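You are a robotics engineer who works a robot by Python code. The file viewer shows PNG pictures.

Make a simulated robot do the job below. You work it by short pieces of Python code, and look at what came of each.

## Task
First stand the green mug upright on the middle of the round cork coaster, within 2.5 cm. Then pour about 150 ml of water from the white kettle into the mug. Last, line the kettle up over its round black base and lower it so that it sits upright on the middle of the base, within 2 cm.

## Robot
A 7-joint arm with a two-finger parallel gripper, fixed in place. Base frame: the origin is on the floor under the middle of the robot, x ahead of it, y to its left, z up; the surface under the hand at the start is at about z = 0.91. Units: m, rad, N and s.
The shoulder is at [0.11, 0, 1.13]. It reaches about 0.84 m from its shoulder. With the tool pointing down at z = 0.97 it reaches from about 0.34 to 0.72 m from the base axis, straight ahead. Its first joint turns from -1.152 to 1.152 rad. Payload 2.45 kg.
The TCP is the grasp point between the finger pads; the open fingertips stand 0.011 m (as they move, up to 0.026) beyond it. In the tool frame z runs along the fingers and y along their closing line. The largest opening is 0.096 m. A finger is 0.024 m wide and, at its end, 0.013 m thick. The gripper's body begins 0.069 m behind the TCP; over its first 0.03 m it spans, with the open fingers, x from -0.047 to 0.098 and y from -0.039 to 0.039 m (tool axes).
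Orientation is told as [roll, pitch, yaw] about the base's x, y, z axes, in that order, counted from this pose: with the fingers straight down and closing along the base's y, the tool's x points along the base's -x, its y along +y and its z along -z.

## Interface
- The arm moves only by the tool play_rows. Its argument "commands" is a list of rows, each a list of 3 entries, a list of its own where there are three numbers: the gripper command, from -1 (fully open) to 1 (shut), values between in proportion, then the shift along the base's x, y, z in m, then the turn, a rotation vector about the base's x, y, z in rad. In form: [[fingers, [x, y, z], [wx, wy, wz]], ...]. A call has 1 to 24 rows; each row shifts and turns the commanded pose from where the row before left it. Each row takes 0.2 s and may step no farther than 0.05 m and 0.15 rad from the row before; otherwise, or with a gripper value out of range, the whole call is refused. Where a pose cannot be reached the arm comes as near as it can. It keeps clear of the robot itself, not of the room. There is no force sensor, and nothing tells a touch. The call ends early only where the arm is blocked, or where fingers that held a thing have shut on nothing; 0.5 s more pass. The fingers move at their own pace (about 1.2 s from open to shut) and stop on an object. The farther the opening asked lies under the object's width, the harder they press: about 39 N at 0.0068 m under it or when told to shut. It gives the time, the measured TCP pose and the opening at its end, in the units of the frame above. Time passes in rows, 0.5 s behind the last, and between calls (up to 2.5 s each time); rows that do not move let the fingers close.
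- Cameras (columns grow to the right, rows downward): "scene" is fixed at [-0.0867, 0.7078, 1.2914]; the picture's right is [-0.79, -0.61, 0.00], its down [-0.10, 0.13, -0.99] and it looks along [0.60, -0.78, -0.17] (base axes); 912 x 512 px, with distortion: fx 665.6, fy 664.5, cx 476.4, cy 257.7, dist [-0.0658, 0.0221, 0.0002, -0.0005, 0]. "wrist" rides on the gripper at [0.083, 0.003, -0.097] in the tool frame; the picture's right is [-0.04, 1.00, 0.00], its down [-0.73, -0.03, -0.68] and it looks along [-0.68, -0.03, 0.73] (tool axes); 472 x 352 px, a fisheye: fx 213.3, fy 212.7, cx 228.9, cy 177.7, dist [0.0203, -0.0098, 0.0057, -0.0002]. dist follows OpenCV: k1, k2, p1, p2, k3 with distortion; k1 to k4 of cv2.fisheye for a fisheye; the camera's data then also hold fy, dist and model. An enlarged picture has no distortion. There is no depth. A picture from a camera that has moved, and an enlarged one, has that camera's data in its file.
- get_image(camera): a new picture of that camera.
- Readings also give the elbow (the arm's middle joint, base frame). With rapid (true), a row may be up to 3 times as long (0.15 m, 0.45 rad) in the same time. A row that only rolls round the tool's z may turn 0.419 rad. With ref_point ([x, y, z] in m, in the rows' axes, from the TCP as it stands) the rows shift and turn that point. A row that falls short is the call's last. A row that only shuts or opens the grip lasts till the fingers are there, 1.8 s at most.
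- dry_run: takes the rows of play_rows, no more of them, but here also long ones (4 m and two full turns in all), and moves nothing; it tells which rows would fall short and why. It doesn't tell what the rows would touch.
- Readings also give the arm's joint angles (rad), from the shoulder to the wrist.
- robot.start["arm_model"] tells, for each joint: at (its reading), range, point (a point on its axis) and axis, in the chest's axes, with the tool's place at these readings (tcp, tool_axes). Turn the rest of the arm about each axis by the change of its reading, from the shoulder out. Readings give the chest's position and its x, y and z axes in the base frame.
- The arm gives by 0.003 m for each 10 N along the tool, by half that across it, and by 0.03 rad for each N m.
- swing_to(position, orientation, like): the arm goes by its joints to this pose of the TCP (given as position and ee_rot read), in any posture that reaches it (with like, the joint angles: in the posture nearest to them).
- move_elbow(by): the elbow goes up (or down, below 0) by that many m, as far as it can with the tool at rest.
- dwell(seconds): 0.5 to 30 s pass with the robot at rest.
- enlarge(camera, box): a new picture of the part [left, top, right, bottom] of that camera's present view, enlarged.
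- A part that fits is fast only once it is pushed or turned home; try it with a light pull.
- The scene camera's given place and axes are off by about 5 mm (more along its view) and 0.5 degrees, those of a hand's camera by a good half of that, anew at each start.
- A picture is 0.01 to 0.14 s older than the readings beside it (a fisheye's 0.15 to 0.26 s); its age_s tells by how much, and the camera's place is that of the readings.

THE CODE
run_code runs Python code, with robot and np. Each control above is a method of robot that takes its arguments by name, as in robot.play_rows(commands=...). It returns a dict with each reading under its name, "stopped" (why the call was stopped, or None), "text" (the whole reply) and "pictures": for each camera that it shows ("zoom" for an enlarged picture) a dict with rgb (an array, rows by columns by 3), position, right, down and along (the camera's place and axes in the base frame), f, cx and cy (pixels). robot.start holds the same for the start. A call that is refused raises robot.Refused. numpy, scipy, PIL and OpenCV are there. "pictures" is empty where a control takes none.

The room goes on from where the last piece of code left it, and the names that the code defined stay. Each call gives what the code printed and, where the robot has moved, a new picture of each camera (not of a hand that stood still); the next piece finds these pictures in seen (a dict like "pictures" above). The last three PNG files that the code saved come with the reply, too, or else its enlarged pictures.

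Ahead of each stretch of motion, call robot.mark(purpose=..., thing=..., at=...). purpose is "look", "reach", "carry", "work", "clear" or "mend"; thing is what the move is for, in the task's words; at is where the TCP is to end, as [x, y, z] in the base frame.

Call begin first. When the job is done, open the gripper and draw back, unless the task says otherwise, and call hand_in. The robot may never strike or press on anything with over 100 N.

Request:
begin()

```text
The code runs in /workdir/runs/start0.
time: 0.0
position: [0.4064, 0.2523, 1.2599]
ee_rot: [0.0, 0.0, -0.001]
finger_gap: 0.0961
joint angles: [-0.705, 0.206, 0.0, 1.33, 0.0, 1.606, 0.705]
elbow: [0.1779, 0.059, 1.4407]
chest position: [0.1106, -0.0005, 1.1291]
chest axes: [[1.0, -0.0002, 0.0], [0.0002, 1.0, 0.0], [0.0, 0.0, 1.0]]
at 0 s; pictures: scene, wrist
```

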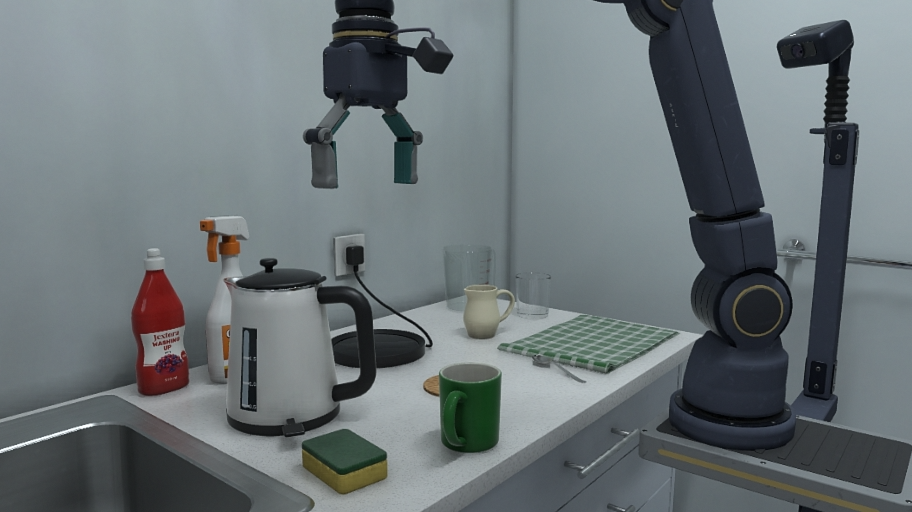

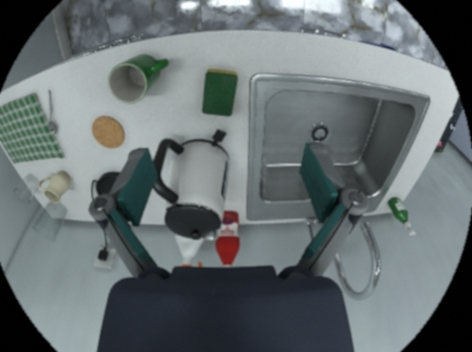

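```python
import json
s=robot.start
for k,v in s.items():
    if k=='pictures':
        for c,p in v.items():
            print(c,{a:(b if a!='rgb' else b.shape) for a,b in p.items()})
    else: print(k,v)
from PIL import Image
z1=robot.enlarge(camera='scene',box=[200,230,420,460])
z2=robot.enlarge(camera='scene',box=[390,330,550,470])
z3=robot.enlarge(camera='wrist',box=[60,30,260,260])
for z in (z1,z2,z3):
    print(z['text'])
    print({a:(b if a!='rgb' else b.shape) for a,b in z['pictures']['zoom'].items()})
```

```text
stopped None
text time: 0.0
position: [0.4064, 0.2523, 1.2599]
ee_rot: [0.0, 0.0, -0.001]
finger_gap: 0.0961
joint angles: [-0.705, 0.206, 0.0, 1.33, 0.0, 1.606, 0.705]
elbow: [0.1779, 0.059, 1.4407]
chest position: [0.1106, -0.0005, 1.1291]
chest axes: [[1.0, -0.0002, 0.0], [0.0002, 1.0, 0.0], [0.0, 0.0, 1.0]]
time 0.0
position [0.4064, 0.2523, 1.2599]
ee_rot [0.0, 0.0, -0.001]
finger_gap 0.0961
joint angles [-0.705, 0.206, 0.0, 1.33, 0.0, 1.606, 0.705]
elbow [0.1779, 0.059, 1.4407]
chest position [0.1106, -0.0005, 1.1291]
chest axes [[1.0, -0.0002, 0.0], [0.0002, 1.0, 0.0], [0.0, 0.0, 1.0]]
scene {'position': array([-0.0867,  0.7078,  1.2914]), 'right': array([-0.7916, -0.611 ,  0.    ]), 'down': array([-0.1021,  0.1322, -0.986 ]), 'along': array([ 0.6025, -0.7805, -0.167 ]), 'f': 665.6, 'cx': 476.4, 'cy': 257.7, 'fy': 664.5, 'dist': array([-0.0658,  0.0221,  0.0002, -0.0005,  0.    ]), 'model': 'radial', 'age_s': 0.033, 'rgb': (512, 912, 3)}
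wrist {'position': array([0.3249, 0.2568, 1.3584]), 'right': array([ 3.980e-02,  9.992e-01, -6.000e-04]), 'down': array([ 0.7325, -0.0288,  0.6802]), 'along': array([ 0.6796, -0.0275, -0.7331]), 'f': 213.3, 'cx': 228.9, 'cy': 177.7, 'fy': 212.7, 'dist': array([ 0.0203, -0.0098,  0.0057, -0.0002]), 'model': 'fisheye', 'age_s': 0.224, 'rgb': (352, 472, 3)}
arm_model {'at': [-0.70494, 0.20577, 0.0007, 1.33029, -0.00017, 1.60535, 0.70581], 'range': [[-1.11701, 1.11701], [-1.46608, 2.05949], [-2.56563, 2.56563], [0.03491, 2.56563], [-2.86234, 2.86234], [-2.00713, 2.00713], [-3.00197, 3.00197]], 'point': [[0.0, 0.0, -0.116], [0.0, 0.0, 0.0], [0.0151, 0.0128, 0.0947], [0.0709, 0.0603, 0.3099], [0.1426, 0.1214, 0.341], [0.2966, 0.2526, 0.348], [0.2966, 0.2526, 0.283]], 'axis': [[0.0, 0.0, -1.0], [-0.648, 0.7616, 0.0], [0.1557, 0.1325, 0.9789], [-0.6485, 0.7612, 0.0001], [0.7608, 0.6481, 0.0347], [-0.6485, 0.7612, 0.0], [0.0001, 0.0001, -1.0]], 'slides': [False, False, False, False, False, False, False], 'tcp': [0.2966, 0.2526, 0.1314], 'tool_axes': [[-1.0, 0.0002, -0.0001], [0.0002, 1.0, 0.0001], [0.0001, 0.0001, -1.0]]}
2.20 times; it has an f, cx and cy of its own
{'position': array([-0.0867,  0.7078,  1.2914]), 'right': array([-0.7916, -0.611 ,  0.    ]), 'down': array([-0.1021,  0.1322, -0.986 ]), 'along': array([ 0.6025, -0.7805, -0.167 ]), 'f': 1462.4, 'cx': 826.3, 'cy': 61.5, 'age_s': 0.033, 'rgb': (514, 912, 3)}
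3.63 times; it has an f, cx and cy of its own
{'position': array([-0.0867,  0.7078,  1.2914]), 'right': array([-0.7916, -0.611 ,  0.    ]), 'down': array([-0.1021,  0.1322, -0.986 ]), 'along': array([ 0.6025, -0.7805, -0.167 ]), 'f': 2412.9, 'cx': 479.1, 'cy': -262.7, 'age_s': 0.033, 'rgb': (514, 912, 3)}
1.36 times; it has an f, cx and cy of its own
{'position': array([0.3249, 0.2568, 1.3584]), 'right': array([ 3.980e-02,  9.992e-01, -6.000e-04]), 'down': array([ 0.7325, -0.0288,  0.6802]), 'along': array([ 0.6796, -0.0275, -0.7331]), 'f': 289.1, 'cx': 393.8, 'cy': 321.2, 'age_s': 0.224, 'rgb': (472, 472, 3)}
at 0 s; pictures: 002_zoom.png, 003_zoom.png, 004_zoom.png
```

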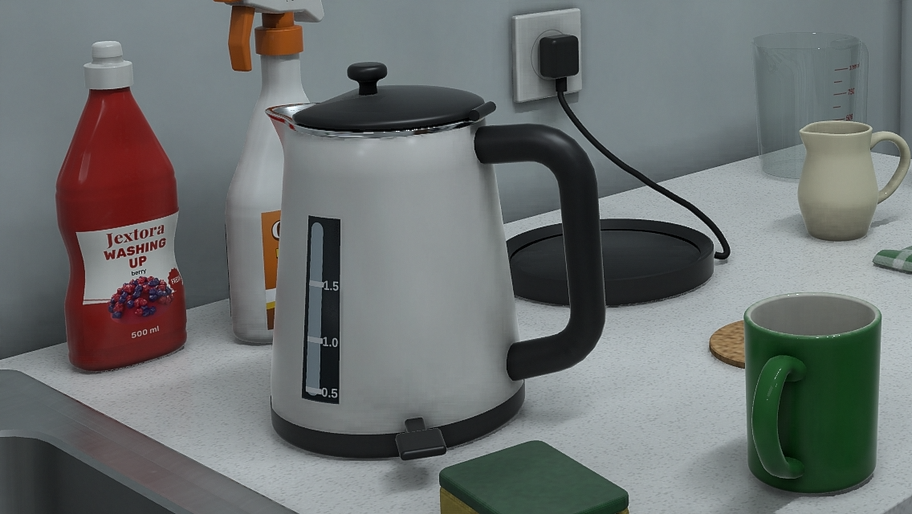

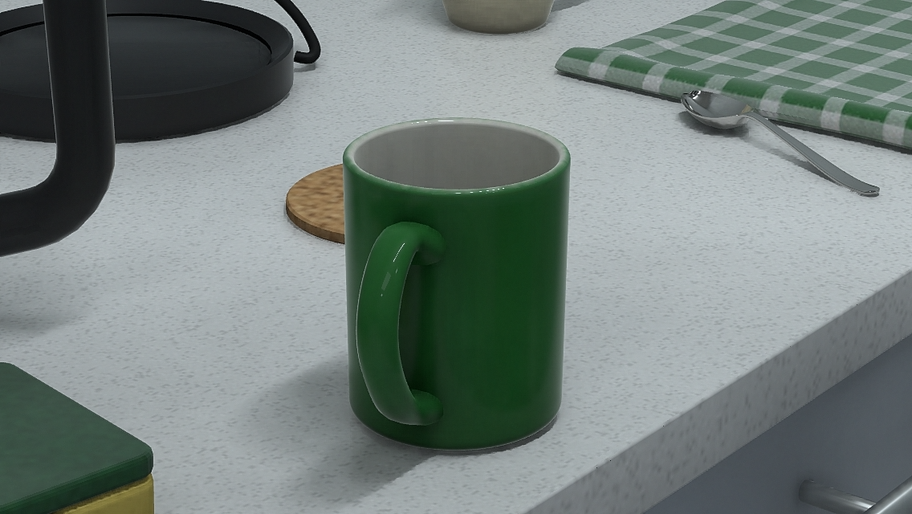

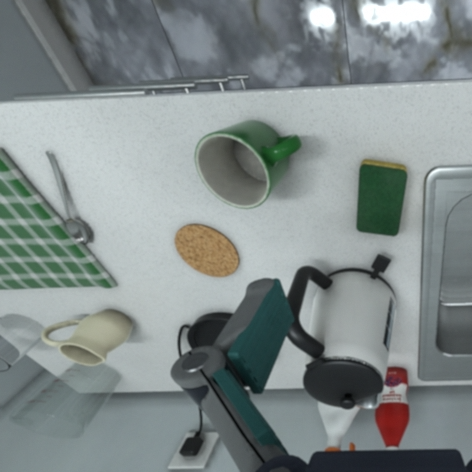

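```python
import cv2
from scipy.spatial.transform import Rotation as Rot
from scipy.optimize import least_squares
def Rm(p): return np.array([p['right'],p['down'],p['along']])
def ray(p,u,v):
    fy=p.get('fy',p['f'])
    K=np.array([[p['f'],0,p['cx']],[0,fy,p['cy']],[0,0,1]])
    pt=np.array([[[u,v]]],float)
    if p.get('model')=='fisheye':
        x,y=cv2.fisheye.undistortPoints(pt,K,np.array(p['dist']))[0,0]
    elif p.get('model')=='radial':
        x,y=cv2.undistortPoints(pt,K,np.array(p['dist']))[0,0]
    else:
        x,y=(u-p['cx'])/p['f'],(v-p['cy'])/fy
    d=Rm(p).T@np.array([x,y,1]); return d/np.linalg.norm(d)
def proj(p,P):
    P=np.atleast_2d(np.array(P,float)); c=(P-p['position'])@Rm(p).T
    fy=p.get('fy',p['f'])
    K=np.array([[p['f'],0,p['cx']],[0,fy,p['cy']],[0,0,1]])
    if p.get('model')=='fisheye':
        o=cv2.fisheye.projectPoints(c[None],np.zeros(3),np.zeros(3),K,np.array(p['dist']))[0][0]
    elif p.get('model')=='radial':
        o=cv2.projectPoints(c,np.zeros(3),np.zeros(3),K,np.array(p['dist']))[0][:,0]
    else:
        o=np.c_[c[:,0]/c[:,2]*p['f']+p['cx'],c[:,1]/c[:,2]*fy+p['cy']]
    return o
def onz(p,u,v,z):
    d=ray(p,u,v); return p['position']+d*(z-p['position'][2])/d[2]
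def tri(obs):
    A=np.zeros((3,3));b=np.zeros(3)
    for p,u,v in obs:
        d=ray(p,u,v);M=np.eye(3)-np.outer(d,d);A+=M;b+=M@p['position']
    X=np.linalg.solve(A,b)
    return X,[np.linalg.norm(np.cross(X-p['position'],ray(p,u,v))) for p,u,v in obs]
def zoom(cam,box):
    return robot.enlarge(camera=cam,box=box)['pictures']['zoom']
def save(p,name,scale=1):
    im=p['rgb'] if isinstance(p,dict) else p
    im=np.asarray(im,dtype=np.uint8)
    if scale!=1: im=cv2.resize(im,None,fx=scale,fy=scale,interpolation=cv2.INTER_CUBIC)
    Image.fromarray(im).save(name)
np.set_printoptions(precision=4,suppress=True)
S0=robot.start['pictures']['scene'];W0=robot.start['pictures']['wrist']
SK=z1['pictures']['zoom'];SM=z2['pictures']['zoom']
WM=zoom('wrist',[85,45,185,155])
WK=zoom('wrist',[140,120,250,250])
SB=zoom('scene',[310,310,460,410])
for p in (WM,WK,SB): print({a:(b if a!='rgb' else b.shape) for a,b in p.items()})
save(WM,'a.png',2);save(WK,'b.png',2);save(SB,'c.png')
```

```text
{'position': array([0.3249, 0.2568, 1.3584]), 'right': array([ 0.0398,  0.9992, -0.0006]), 'down': array([ 0.7325, -0.0288,  0.6802]), 'along': array([ 0.6796, -0.0275, -0.7331]), 'f': 621.5, 'cx': 592.7, 'cy': 539.2, 'age_s': 0.224, 'rgb': (472, 472, 3)}
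{'position': array([0.3249, 0.2568, 1.3584]), 'right': array([ 0.0398,  0.9992, -0.0006]), 'down': array([ 0.7325, -0.0288,  0.6802]), 'along': array([ 0.6796, -0.0275, -0.7331]), 'f': 704.9, 'cx': 361.4, 'cy': 207.7, 'age_s': 0.224, 'rgb': (472, 472, 3)}
{'position': array([-0.0867,  0.7078,  1.2914]), 'right': array([-0.7916, -0.611 ,  0.    ]), 'down': array([-0.1021,  0.1322, -0.986 ]), 'along': array([ 0.6025, -0.7805, -0.167 ]), 'f': 3380.5, 'cx': 922.8, 'cy': -266.3, 'age_s': 0.033, 'rgb': (514, 912, 3)}
at 0 s; pictures: a.png, b.png, c.png
```

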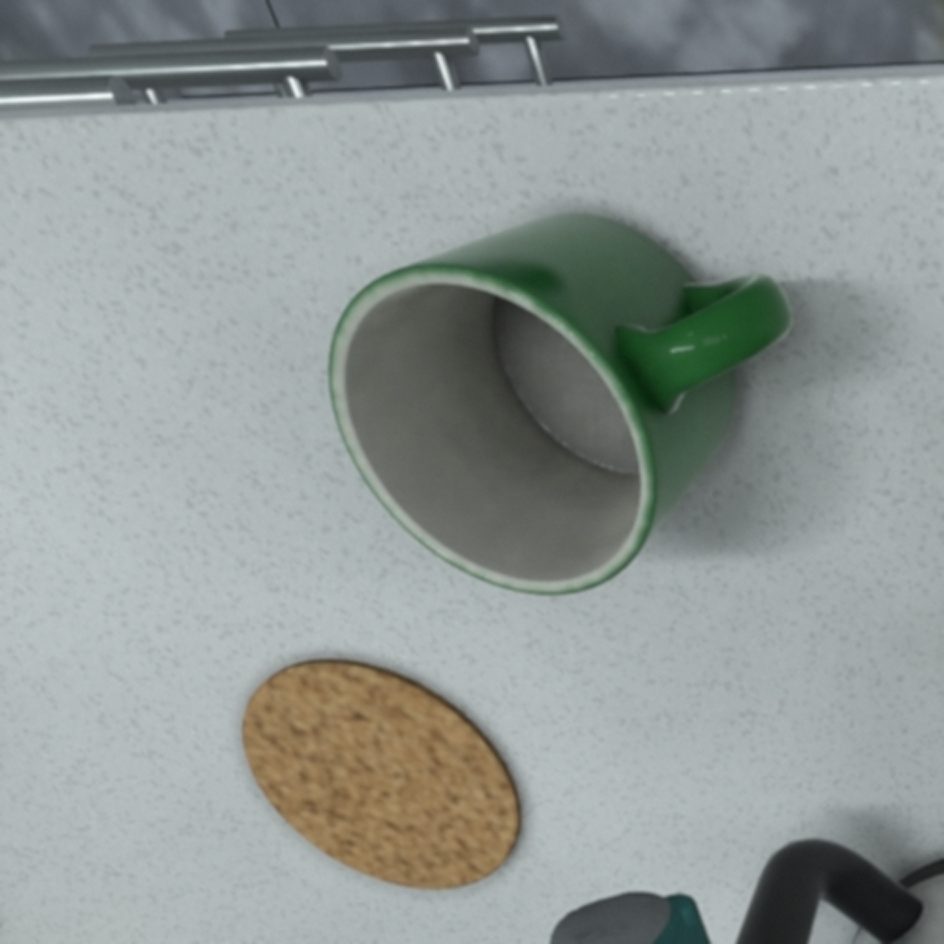

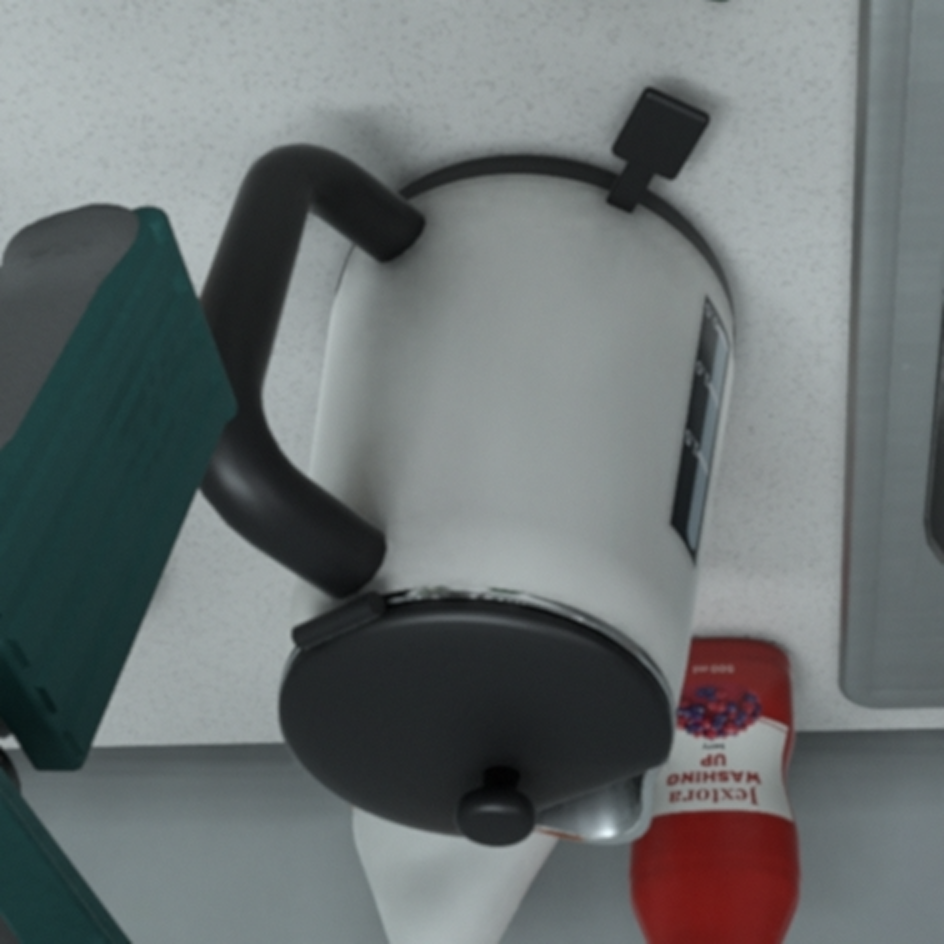

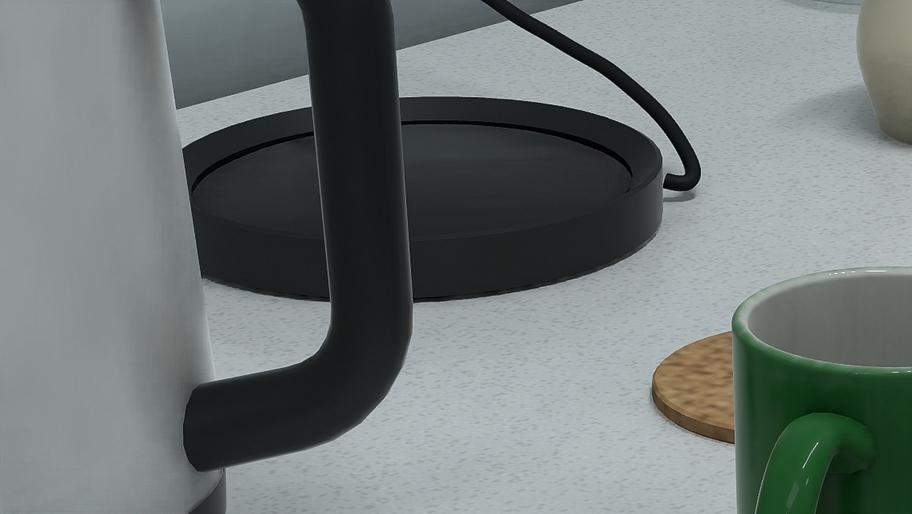

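```python
def h(u,v,s=2): return ((u+.5)/s-.5,(v+.5)/s-.5)
def fitcirc(obs,x0,fix={}):
    # obs: list of (pic,[(u,v)..]); params x,y,z,r
    free=[i for i in range(4) if i not in fix]
    def full(q):
        a=np.array(x0,float)
        for i,v in fix.items(): a[i]=v
        a[free]=q; return a
    th=np.linspace(0,2*np.pi,1441)
    def res(q):
        a=full(q);C=np.c_[a[0]+a[3]*np.cos(th),a[1]+a[3]*np.sin(th),np.full_like(th,a[2])]
        r=[]
        for p,pts in obs:
            o=proj(p,C); dist=np.linalg.norm(a[:3]-p['position'])
            for uv in pts:
                d=np.linalg.norm(o-uv,axis=1);i=d.argmin();t=o[min(i+1,1440)]-o[max(i-1,0)];t/=np.linalg.norm(t)
                e=np.array(uv)-o[i]
                r.append((t[0]*e[1]-t[1]*e[0])/p['f']*dist*1000)
        return r
    so=least_squares(res,np.array(x0,float)[free],diff_step=None,x_scale=0.01)
    return full(so.x),np.round(so.fun,1)
mrimW=[h(*a) for a in [(330,370),(360,292),(430,265),(520,288),(600,358),(648,440),(657,500),(625,565),(550,594),(470,572),(390,510),(345,440)]]
mrimS=[(343,158),(370,132),(455,118),(540,131),(571,157),(545,182),(455,196),(370,181)]
print('mug both',fitcirc([(WM,mrimW),(SM,mrimS)],[.39,.12,1.01,.04]))
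for z in (1.0,1.01,1.02):
    print(z,fitcirc([(WM,mrimW)],[.39,.12,1.01,.04],{2:z})[0],fitcirc([(SM,mrimS)],[.39,.12,1.01,.04],{2:z})[0])
print('mug bottom',fitcirc([(SM,[(351,412),(375,436),(420,450),(455,453),(500,448),(540,434),(560,412)])],[.39,.12,.91,.04],{2:.91}))
cW=[h(*a) for a in [(243,730),(265,681),(330,660),(410,680),(480,735),(520,810),(500,868),(435,888),(350,865),(280,810)]]
cS=[(653,385),(670,356),(700,340),(730,332),(665,405),(700,423),(733,431)]
print('coaster',fitcirc([(WM,cW),(SB,cS)],[.5,.0,.915,.045]))
print('coaster',fitcirc([(WM,cW)],[.5,.0,.915,.045],{2:.915}))
print('knob',tri([(SK,367,69),(WK,*h(496,818))]))
print('switch corners',tri([(SK,400,453),(WK,*h(709,117))]),tri([(SK,445,447),(WK,*h(648,89))]))
print('spout',tri([(SK,266,110),(WK,*h(637,839))]))
print('handle top root',tri([(SK,483,145),(WK,*h(358,565))]))
print('handle bottom root',tri([(SK,513,361),(WK,*h(402,232))]))
print('1.0 mark',tri([(SK,315,340),(WK,*h(712,385))]),tri([(SK,316,284),(WK,*h(702,462))]))
```

```text
mug both (array([0.4171, 0.0711, 1.0046, 0.0398]), array([-0.4, -0.5, -0.5, -0.3, -0.9,  0.6,  1.5,  0.5,  0.5, -0.3, -0.5,
       -0.3, -1.8, -0.3,  0.4,  0.8,  2.4,  1.1,  0.1, -1.2]))
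1.0 [0.4187 0.069  1.     0.0403] [-0.0863  0.7081  1.      0.8244]
1.01 [0.4161 0.0742 1.01   0.0392] [-0.086   0.7077  1.01    0.7956]
1.02 [0.4135 0.0795 1.02   0.0381] [0.3889 0.1036 1.02   0.0379]
mug bottom (array([-0.0872,  0.7087,  0.91  ,  0.7925]), array([ 3.8, -0.1, -2.4, -2.9, -2.1,  0.1,  3.6]))
coaster (array([0.2908, 0.2579, 0.9257, 0.4146]), array([ 16.5,  -1.7, -21.4, -32.2, -29.9, -14.8,   6.3,  23.8,  32.9,
        31.1,  -4.8,   1. ,   4. ,   5.4,  -9. , -13. , -14.8]))
coaster (array([0.3145, 0.2488, 0.915 , 0.4043]), array([ 16.7,  -1.8, -22.2, -33.9, -32.1, -17.1,   4.3,  22.5,  32.3,
        31. ]))
knob (array([0.686 , 0.1752, 1.1363]), [np.float64(0.0015616076946617095), np.float64(0.001561607694661928)])
switch corners (array([0.5764, 0.2415, 0.937 ]), [np.float64(0.0002040191848552567), np.float64(0.00020401918485523634)]) (array([0.5642, 0.221 , 0.9368]), [np.float64(0.0010855882289833012), np.float64(0.0010855882289835049)])
spout (array([0.7445, 0.2101, 1.109 ]), [np.float64(0.0019621204962675643), np.float64(0.001962120496267642)])
handle top root (array([0.6253, 0.138 , 1.0899]), [np.float64(0.0026414849585611583), np.float64(0.002641484958561035)])
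handle bottom root (array([0.6102, 0.1312, 0.9496]), [np.float64(0.0008073542802673871), np.float64(0.0008073542802672451)])
1.0 mark (array([0.6564, 0.2395, 0.9847]), [np.float64(0.0001501585108784947), np.float64(0.0001501585108783158)]) (array([0.6604, 0.2353, 1.0179]), [np.float64(0.0011189258256944397), np.float64(0.0011189258256943822)])
at 0 s; pictures: none, as the robot has not moved
```

```python
def circz(p,pts,z):
    P=np.array([onz(p,u,v,z) for u,v in pts])[:,:2]
    A=np.c_[2*P,np.ones(len(P))];s=np.linalg.lstsq(A,(P**2).sum(1),rcond=None)[0]
    r=np.sqrt(s[2]+s[0]**2+s[1]**2)
    return np.array([s[0],s[1],z,r]),round(float(np.std(np.linalg.norm(P-s[:2],axis=1))*1000),2)
for z in (.995,1.0,1.005,1.01):
    print(z,circz(WM,mrimW,z),circz(SM,mrimS,z))
mb=[(351,412),(375,436),(420,450),(455,453),(500,448),(540,434),(560,412)]
for z in (.9,.905,.91): print('mugbottom',circz(SM,mb,z))
for z in (.905,.91,.915): print('coaster',circz(WM,cW,z),circz(SB,cS,z))
bS=[(183,150),(230,126),(300,108),(440,96),(520,102),(600,117),(650,141),(662,165),(640,196),(580,219),(500,234),(420,240),(320,239),(250,232),(200,219)]
for z in (.925,.93,.935): print('base top',circz(SB,bS,z))
bB=[(205,280),(260,293),(325,300),(420,300),(500,292),(580,275),(640,249),(661,225)]
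for z in (.9,.905,.91): print('base bot',circz(SB,bB,z))
kB=[(272,425),(290,443),(330,455),(380,459),(450,451),(495,434),(520,413)]
for z in (.9,.905,.91): print('kettle bot',circz(SK,kB,z))
K1=zoom('scene',[215,250,385,325]);K2=zoom('scene',[215,365,385,445]);K3=zoom('scene',[220,320,300,420])
for p in (K1,K2,K3): print(p['f'],p['cx'],p['cy'])
```

```text
0.995 (array([0.42  , 0.0664, 0.995 , 0.0408]), 0.39) (array([0.4328, 0.0478, 0.995 , 0.0415]), 0.45)
1.0 (array([0.4187, 0.0691, 1.    , 0.0403]), 0.39) (array([0.424 , 0.059 , 1.    , 0.0408]), 0.44)
1.005 (array([0.4174, 0.0717, 1.005 , 0.0397]), 0.38) (array([0.4153, 0.0701, 1.005 , 0.0401]), 0.44)
1.01 (array([0.4161, 0.0743, 1.01  , 0.0391]), 0.38) (array([0.4065, 0.0812, 1.01  , 0.0394]), 0.43)
mugbottom (array([0.4314, 0.0507, 0.9   , 0.0388]), 0.14)
mugbottom (array([0.4248, 0.0591, 0.905 , 0.0383]), 0.14)
mugbottom (array([0.4181, 0.0675, 0.91  , 0.0378]), 0.14)
coaster (array([ 0.5675, -0.0794,  0.905 ,  0.0515]), 0.32) (array([ 0.5756, -0.0938,  0.905 ,  0.0526]), 0.23)
coaster (array([ 0.5648, -0.0757,  0.91  ,  0.051 ]), 0.32) (array([ 0.567 , -0.0834,  0.91  ,  0.0519]), 0.23)
coaster (array([ 0.5621, -0.072 ,  0.915 ,  0.0504]), 0.32) (array([ 0.5584, -0.073 ,  0.915 ,  0.0512]), 0.23)
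base top (array([ 0.8006, -0.1329,  0.925 ,  0.092 ]), 1.81)
base top (array([ 0.7885, -0.1214,  0.93  ,  0.0907]), 1.79)
base top (array([ 0.7764, -0.1099,  0.935 ,  0.0895]), 1.76)
base bot (array([ 0.8115, -0.1424,  0.9   ,  0.095 ]), 0.58)
base bot (array([ 0.8   , -0.1316,  0.905 ,  0.0938]), 0.57)
base bot (array([ 0.7885, -0.1207,  0.91  ,  0.0926]), 0.57)
kettle bot (array([0.7031, 0.1461, 0.9   , 0.0817]), 1.74)
kettle bot (array([0.693 , 0.1533, 0.905 , 0.0807]), 1.72)
kettle bot (array([0.6829, 0.1604, 0.91  , 0.0796]), 1.7)
3519.6 1395.8 97.5
3502.0 1394.2 -527.1
3354.5 1556.8 -316.0
at 0 s; pictures: 008_zoom.png, 009_zoom.png, 010_zoom.png
```

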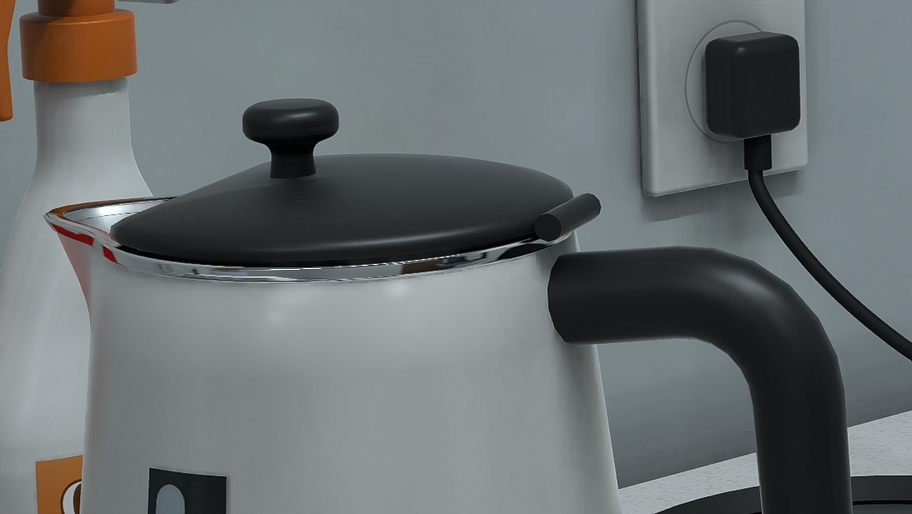

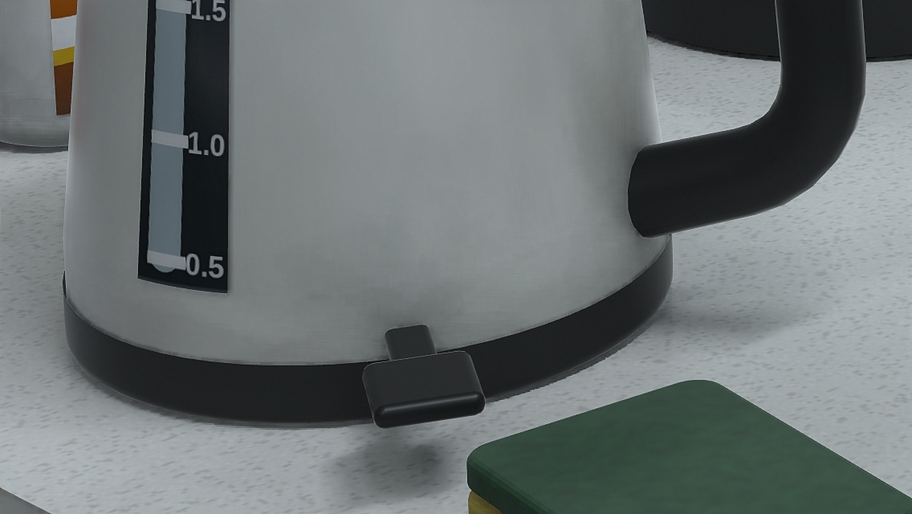

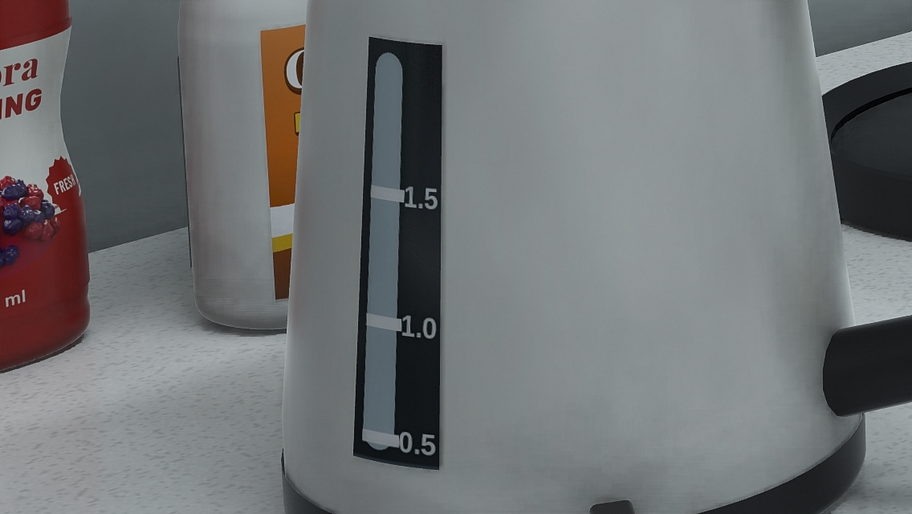

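```python
G1=zoom('scene',[290,20,470,200])
print(G1['f'],G1['cx'],G1['cy'])
print('mug handle root top',tri([(SM,425,245),(WM,*h(645,365))]), 'outer', onz(WM,*h(790,312),0.955),onz(WM,*h(690,350),0.99))
g=K3['rgb'].astype(float)
for v in range(60,450,15):
    u=int(round(389-(v-60)*10/380)); print(v,g[v-3:v+4,u-5:u+6].mean((0,1)).round(1),end=' | ')
am=robot.start['arm_model'];CH=np.array(robot.start['chest position'])
q0=np.array(am['at']);RNG=np.array(am['range'])
def fk(q,pts=False):
    R=np.eye(3);t=np.zeros(3);P=[]
    for i in range(7):
        a=np.array(am['axis'][i]);a/=np.linalg.norm(a);p=np.array(am['point'][i])
        P.append(R@p+t+CH)
        Ri=Rot.from_rotvec(a*(q[i]-q0[i])).as_matrix();ti=p-Ri@p
        t=R@ti+t;R=R@Ri
    pos=R@np.array(am['tcp'])+t+CH;Rt=R@np.array(am['tool_axes']).T
    return (pos,Rt,np.array(P)) if pts else (pos,Rt)
print(fk(q0),fk(np.zeros(7),True))
```

```text
1864.3 729.3 675.6
mug handle root top (array([0.4031, 0.1073, 0.986 ]), [np.float64(0.0025408725989186152), np.float64(0.002540872598918629)]) outer [0.4001 0.142  0.955 ] [0.4011 0.1236 0.99  ]
60 [ 89.5 102.8 110.6] | 75 [ 90.4 104.  111.8] | 90 [ 90.  103.4 111.6] | 105 [ 89.8 103.6 111.9] | 120 [ 89.6 103.3 111.4] | 135 [ 90.2 103.4 111.6] | 150 [ 89.8 103.3 111.5] | 165 [ 89.3 103.2 111. ] | 180 [ 89.8 103.5 111.4] | 195 [122.  129.2 134.5] | 210 [ 89.4 102.9 110.6] | 225 [ 88.2 101.8 109.8] | 240 [ 87.7 101.2 109. ] | 255 [ 88.3 101.1 108.7] | 270 [ 87.6 101.2 109.1] | 285 [ 88.3 101.7 109.7] | 300 [ 88.5 102.1 110. ] | 315 [101.8 112.4 119.4] | 330 [ 95.  106.5 113.8] | 345 [ 86.7 100.  107.6] | 360 [ 86.4  99.5 107.1] | 375 [ 87.  100.3 108.2] | 390 [ 87.3 100.7 109.1] | 405 [ 87.4 101.3 109.6] | 420 [ 87.9 101.5 109.6] | 435 [120.6 127.6 133.4] | (array([0.4072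, 0.2521, 1.2605]), array([[-1.    ,  0.0002,  0.0001],
       [ 0.0002,  1.    ,  0.0001],
       [-0.0001,  0.0001, -1.    ]])) (array([ 0.1106, -0.0005,  1.9657]), array([[ 1.    , -0.0001,  0.    ],
       [ 0.0001,  1.    ,  0.    ],
       [-0.    , -0.    ,  1.    ]]), array([[ 0.1106, -0.0005,  1.0131],
       [ 0.1106, -0.0005,  1.1291],
       [ 0.1106, -0.0005,  1.2258],
       [ 0.1384, -0.0005,  1.4515],
       [ 0.1106, -0.0005,  1.5467],
       [ 0.1106, -0.0005,  1.7491],
       [ 0.1106, -0.0005,  1.8141]]))
at 0 s; pictures: 011_zoom.png
```

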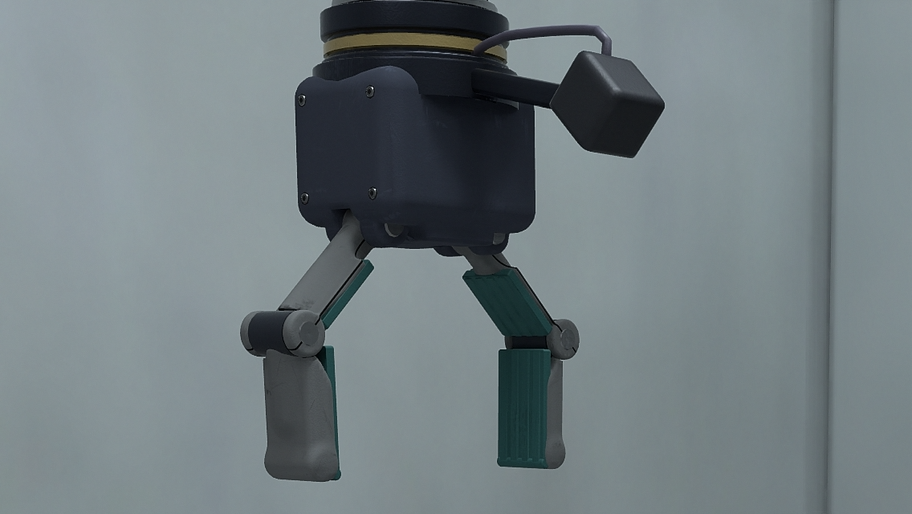

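```python
def onplane(p,u,v,P0,n):
    d=ray(p,u,v);n=np.array(n,float);return p['position']+d*((np.array(P0)-p['position'])@n)/(d@n)
T0=np.array(robot.start['position'])
for uv in [(499,350),(548,350),(498,466),(546,468)]:
    print(onplane(G1,*uv,T0-[0,.048,0],[0,1,0])-T0)
for uv in [(333,347),(340,477)]:
    print(onplane(G1,*uv,T0+[0,.048,0],[0,1,0])-T0)
print(proj(G1,[T0+[.012,-.048,-.011],T0+[-.012,-.048,-.011],T0+[-.012,.048,-.011]]))
# kettle circles
kb2=[(66,335),(85,375),(130,402),(200,419),(290,424),(360,420),(490,397),(570,367),(640,323),(671,285)]
kt2=[(66,290),(90,322),(140,346),(210,360),(290,364),(360,361),(490,340),(570,311),(640,270),(669,240)]
ktW=[h(*a) for a in [(410,197),(460,179),(520,172),(580,180),(660,215),(710,265),(730,315)]]
for z in (.905,.91,.915): print('kb',circz(K2,kb2,z))
for z in (.925,.93,.935): print('band top',circz(K2,kt2,z),circz(WK,ktW,z))
rimS=[(130,262),(180,271),(260,275),(340,273),(420,267),(490,256),(540,243)]
rimW=[h(*a) for a in [(400,597),(450,592),(520,598),(590,622),(645,660),(672,705),(290,660),(280,710)]]
for z in (1.1,1.105,1.11): print('rim',circz(K1,rimS,z),circz(WK,rimW,z))
print('hinge',tri([(K1,547,226),(WK,*h(378,604))]),tri([(K1,592,204),(WK,*h(297,638))]))
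print('knob',tri([(K1,291,118),(WK,*h(496,815))]))
print('spout',tri([(K1,47,214),(WK,*h(635,838))]))
```

```text
[ 0.0035 -0.048   0.0351]
[-0.0213 -0.048   0.035 ]
[ 0.0052 -0.048  -0.0078]
[-0.0194 -0.048  -0.0077]
[-0.0162  0.048   0.0356]
[-0.0174  0.048  -0.0064]
[[485.2831 473.8507]
 [531.5048 476.2436]
 [329.6024 490.4268]]
kb (array([0.6961, 0.155 , 0.905 , 0.0798]), 0.52)
kb (array([0.686 , 0.1622, 0.91  , 0.0787]), 0.51)
kb (array([0.6758, 0.1693, 0.915 , 0.0777]), 0.51)
band top (array([0.6867, 0.1602, 0.925 , 0.079 ]), 0.45) (array([0.6819, 0.1677, 0.925 , 0.0784]), 0.18)
band top (array([0.6762, 0.1677, 0.93  , 0.0779]), 0.44) (array([0.6778, 0.1687, 0.93  , 0.0775]), 0.18)
band top (array([0.6656, 0.1751, 0.935 , 0.0768]), 0.43) (array([0.6737, 0.1697, 0.935 , 0.0766]), 0.18)
rim (array([0.7019, 0.1472, 1.1   , 0.0626]), 0.31) (array([0.6903, 0.1657, 1.1   , 0.061 ]), 0.24)
rim (array([0.6813, 0.1618, 1.105 , 0.061 ]), 0.31) (array([0.6833, 0.1674, 1.105 , 0.0598]), 0.23)
rim (array([0.6607, 0.1765, 1.11  , 0.0593]), 0.3) (array([0.6762, 0.1692, 1.11  , 0.0586]), 0.23)
hinge (array([0.6174, 0.1499, 1.1117]), [np.float64(0.0020361672161494492), np.float64(0.00203616721614955)]) (array([0.6312, 0.1242, 1.1116]), [np.float64(0.0021294018099753285), np.float64(0.002129401809975592)])
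knob (array([0.6856, 0.1752, 1.1356]), [np.float64(0.0014644484398757525), np.float64(0.0014644484398758793)])
spout (array([0.745 , 0.2096, 1.1087]), [np.float64(0.0015970323376906593), np.float64(0.0015970323376906343)])
at 0 s; pictures: none, as the robot has not moved
```

```python
RD=np.diag([-1.,1.,-1.])
def Rz(a): return Rot.from_euler('z',a,degrees=True).as_matrix()
def Ry(a): return Rot.from_euler('y',a,degrees=True).as_matrix()
def Rtool(r): return Rot.from_euler('xyz',r['ee_rot']).as_matrix()@RD
class C: pass
cmd=C();cmd.p=np.array(robot.start['position']);cmd.R=Rtool(robot.start);cmd.g=-1
def mkrows(poses,g=None):
    p,R=cmd.p,cmd.R;rows=[]
    for i,(P,Q) in enumerate(poses):
        gi=cmd.g if g is None else (g[i] if np.ndim(g) else g)
        rows.append([float(gi),[float(x) for x in P-p],[float(x) for x in Rot.from_matrix(Q@R.T).as_rotvec()]]);p,R=P,Q
    return rows
LOG=[]
def play(poses,g=None,quiet=False):
    rows=mkrows(poses,g)
    r=robot.play_rows(commands=rows)
    cmd.p,cmd.R=np.array(poses[-1][0]),np.array(poses[-1][1]);cmd.g=rows[-1][0]
    LOG.append(r)
    if not quiet or r['stopped']:
        print({k:r[k] for k in ('stopped','time','position','ee_rot','finger_gap','joint angles','elbow')})
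        print('err mm',(np.array(r['position'])-cmd.p)*1000,'rot deg',np.degrees(Rot.from_matrix(Rtool(r)@cmd.R.T).as_rotvec()))
    return r
def ease(n,a=0.3):
    t=np.linspace(0,1,2001);v=np.minimum(1,np.minimum(t,1-t)/a);v=np.sin(v*np.pi/2)
    s=np.cumsum(v);s/=s[-1];return np.interp(np.arange(1,n+1)/n,t,s)
def bez(Ps,s):
    Ps=[np.array(p,float) for p in Ps]
    while len(Ps)>1: Ps=[a*(1-s)+b*s for a,b in zip(Ps[:-1],Ps[1:])]
    return Ps[0]
def slerp(A,B,s): return Rot.from_rotvec(Rot.from_matrix(B@A.T).as_rotvec()*s).as_matrix()@A
def steps(poses):
    rows=mkrows(poses);return len(rows),max(np.linalg.norm(r[1]) for r in rows),max(np.linalg.norm(r[2]) for r in rows)
RM=Rz(-77)@RD
tgt=np.array([.417,.071,1.06])
ps=[(bez([cmd.p,[.417,.071,1.2],tgt],s),slerp(cmd.R,RM,s)) for s in ease(12)]
print(steps(ps));print(robot.dry_run(commands=mkrows(ps))['text'])
robot.mark(purpose='reach',thing='green mug',at=[.417,.071,.982])
rA=play(ps)
```

```text
(12, np.float64(0.0338243327554358), np.float64(0.1431108502234334))
every row is in reach
{'stopped': None, 'time': 2.8, 'position': [0.4166, 0.0707, 1.0604], 'ee_rot': [-0.002, 0.004, -1.342], 'finger_gap': 0.0961, 'joint angles': [-0.447, 0.131, -0.241, 2.135, 0.045, 0.883, 1.522], 'elbow': [0.1748, 0.0247, 1.4455]}
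err mm [-0.4 -0.3  0.4] rot deg [0.1974 0.1634 0.1093]
at 3 s; pictures: scene, wrist
```

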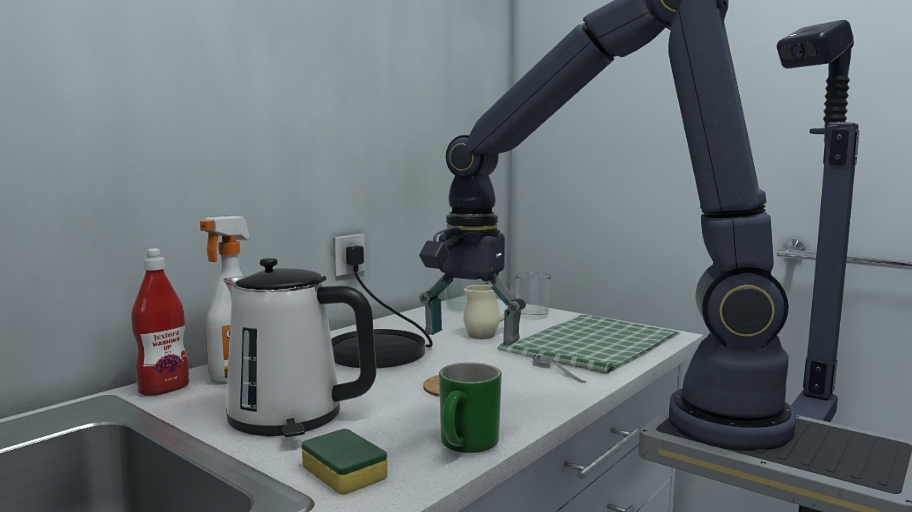

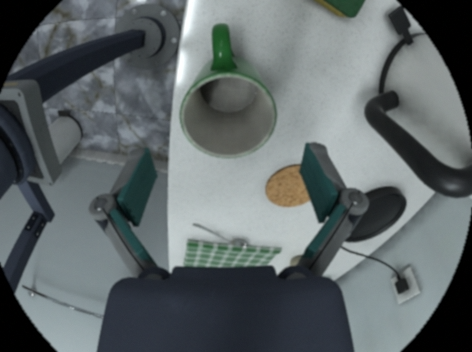

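```python
W1=seen['wrist']
WM1=zoom('wrist',[170,50,290,170]);WB1=zoom('wrist',[335,170,420,255]);WH1=zoom('wrist',[355,80,471,205])
SG1=zoom('scene',[405,270,545,400])
save(WM1,'a.png',2);save(WB1,'b.png',2);save(WH1,'c.png',2)
```

```text
at 3 s; pictures: a.png, b.png, c.png
```

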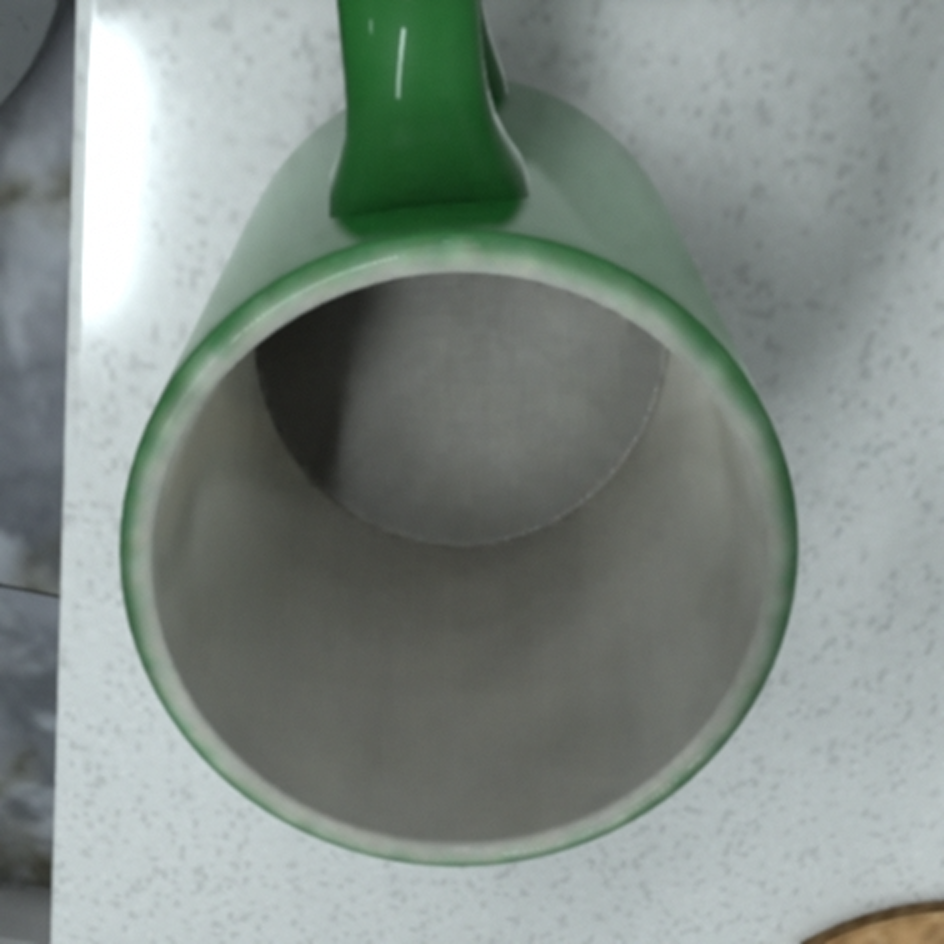

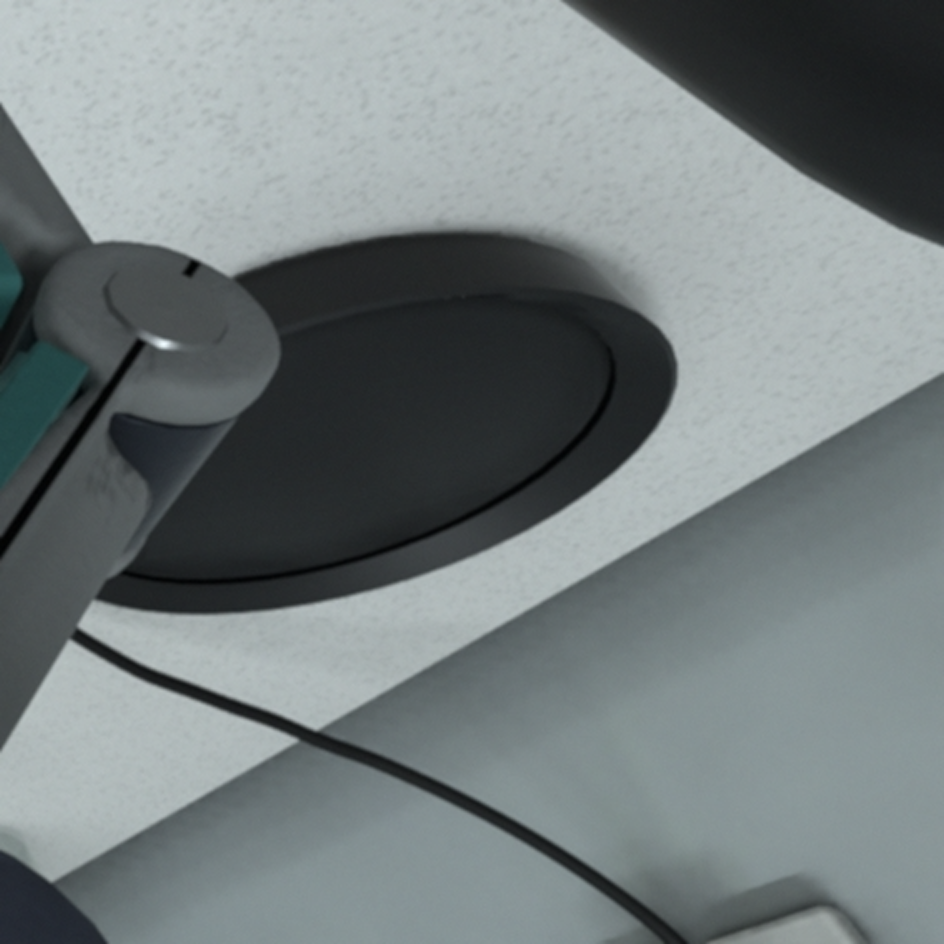

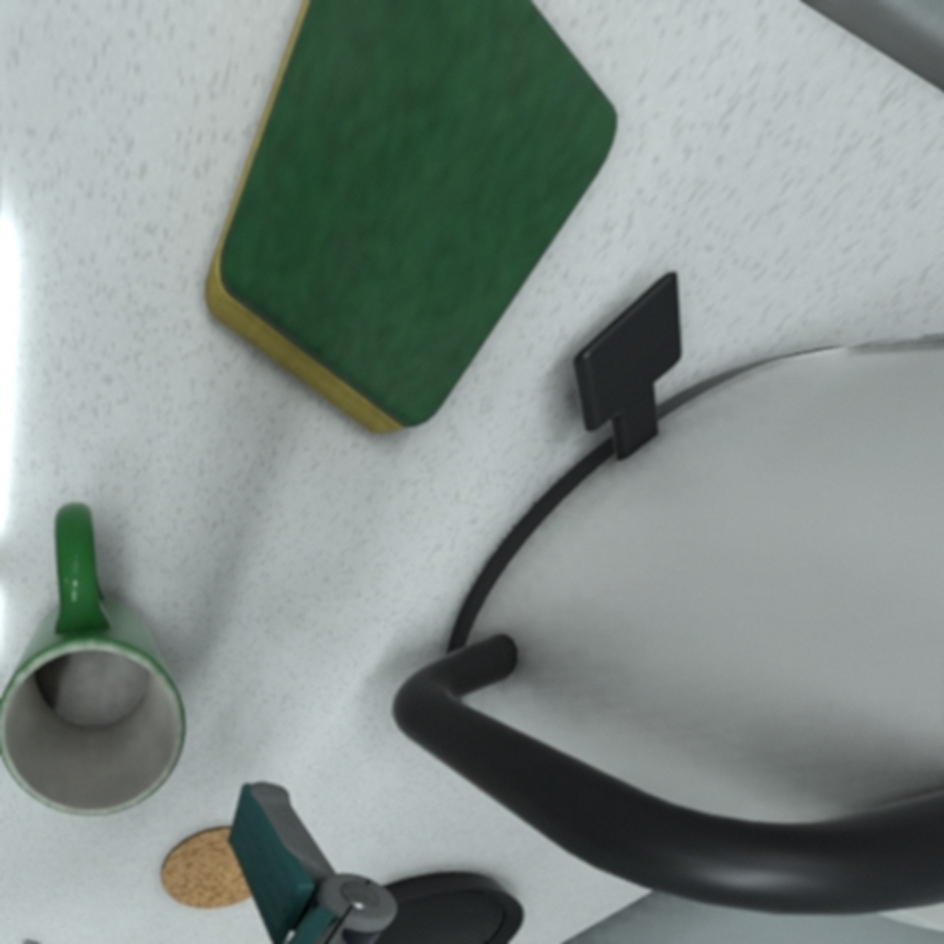

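```python
mrim1=[h(*a) for a in [(120,555),(135,455),(190,352),(320,257),(460,231),(600,258),(720,343),(780,445),(798,545),(775,670),(700,772),(590,841),(460,866),(330,843),(215,775),(143,670)]]
min1=[h(*a) for a in [(153,555),(175,455),(250,350),(350,292),(460,273),(570,291),(670,350),(742,445),(768,555),(748,660),(680,755),(580,820),(460,845),(340,823),(235,757),(173,660)]]
mfl1=[h(*a) for a in [(257,360),(275,430),(325,495),(390,534),(465,546),(540,530),(600,490),(648,425),(667,360)]]
for z in (1.0,1.005,1.01): print(circz(WM1,mrim1,z),circz(WM1,min1,z))
for z in (.912,.915,.92,.925): print(circz(WM1,mfl1,z))
bt1=[h(*a) for a in [(100,600),(200,613),(300,605),(400,582),(500,541),(600,478),(660,418),(677,372)]]
bi1=[h(*a) for a in [(125,573),(200,581),(300,572),(400,544),(500,498),(570,447),(605,400),(613,365),(600,335)]]
bb1=[h(*a) for a in [(240,275),(320,249),(400,235),(470,232),(540,243),(590,265)]]
for z in (.925,.93,.935): print('base',circz(WB1,bt1,z),circz(WB1,bi1,z))
print(circz(WB1,bb1,.91))
WC1=zoom('wrist',[255,150,325,220]);save(WC1,'a.png',2);save(SG1,'b.png');save(W1,'c.png',3)
```

```text
(array([0.4156, 0.0724, 1.    , 0.0407]), 0.2) (array([0.4158, 0.0723, 1.    , 0.0368]), 0.2)
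(array([0.4152, 0.0749, 1.005 , 0.0394]), 0.2) (array([0.4153, 0.0748, 1.005 , 0.0356]), 0.19)
(array([0.4147, 0.0774, 1.01  , 0.0381]), 0.19) (array([0.4149, 0.0773, 1.01  , 0.0345]), 0.19)
(array([0.4155, 0.0725, 0.912 , 0.0345]), 0.18)
(array([0.4153, 0.0734, 0.915 , 0.0341]), 0.18)
(array([0.415 , 0.075 , 0.92  , 0.0334]), 0.17)
(array([0.4148, 0.0766, 0.925 , 0.0327]), 0.17)
base (array([ 0.7887, -0.1285,  0.925 ,  0.0916]), 0.81) (array([ 0.7767, -0.1198,  0.925 ,  0.0788]), 0.21)
base (array([ 0.7804, -0.1225,  0.93  ,  0.0897]), 0.8) (array([ 0.7687, -0.114 ,  0.93  ,  0.0771]), 0.2)
base (array([ 0.7722, -0.1165,  0.935 ,  0.0877]), 0.78) (array([ 0.7607, -0.1082,  0.935 ,  0.0754]), 0.2)
(array([ 0.7783, -0.118 ,  0.91  ,  0.0865]), 0.22)
at 3 s; pictures: a.png, b.png, c.png
```

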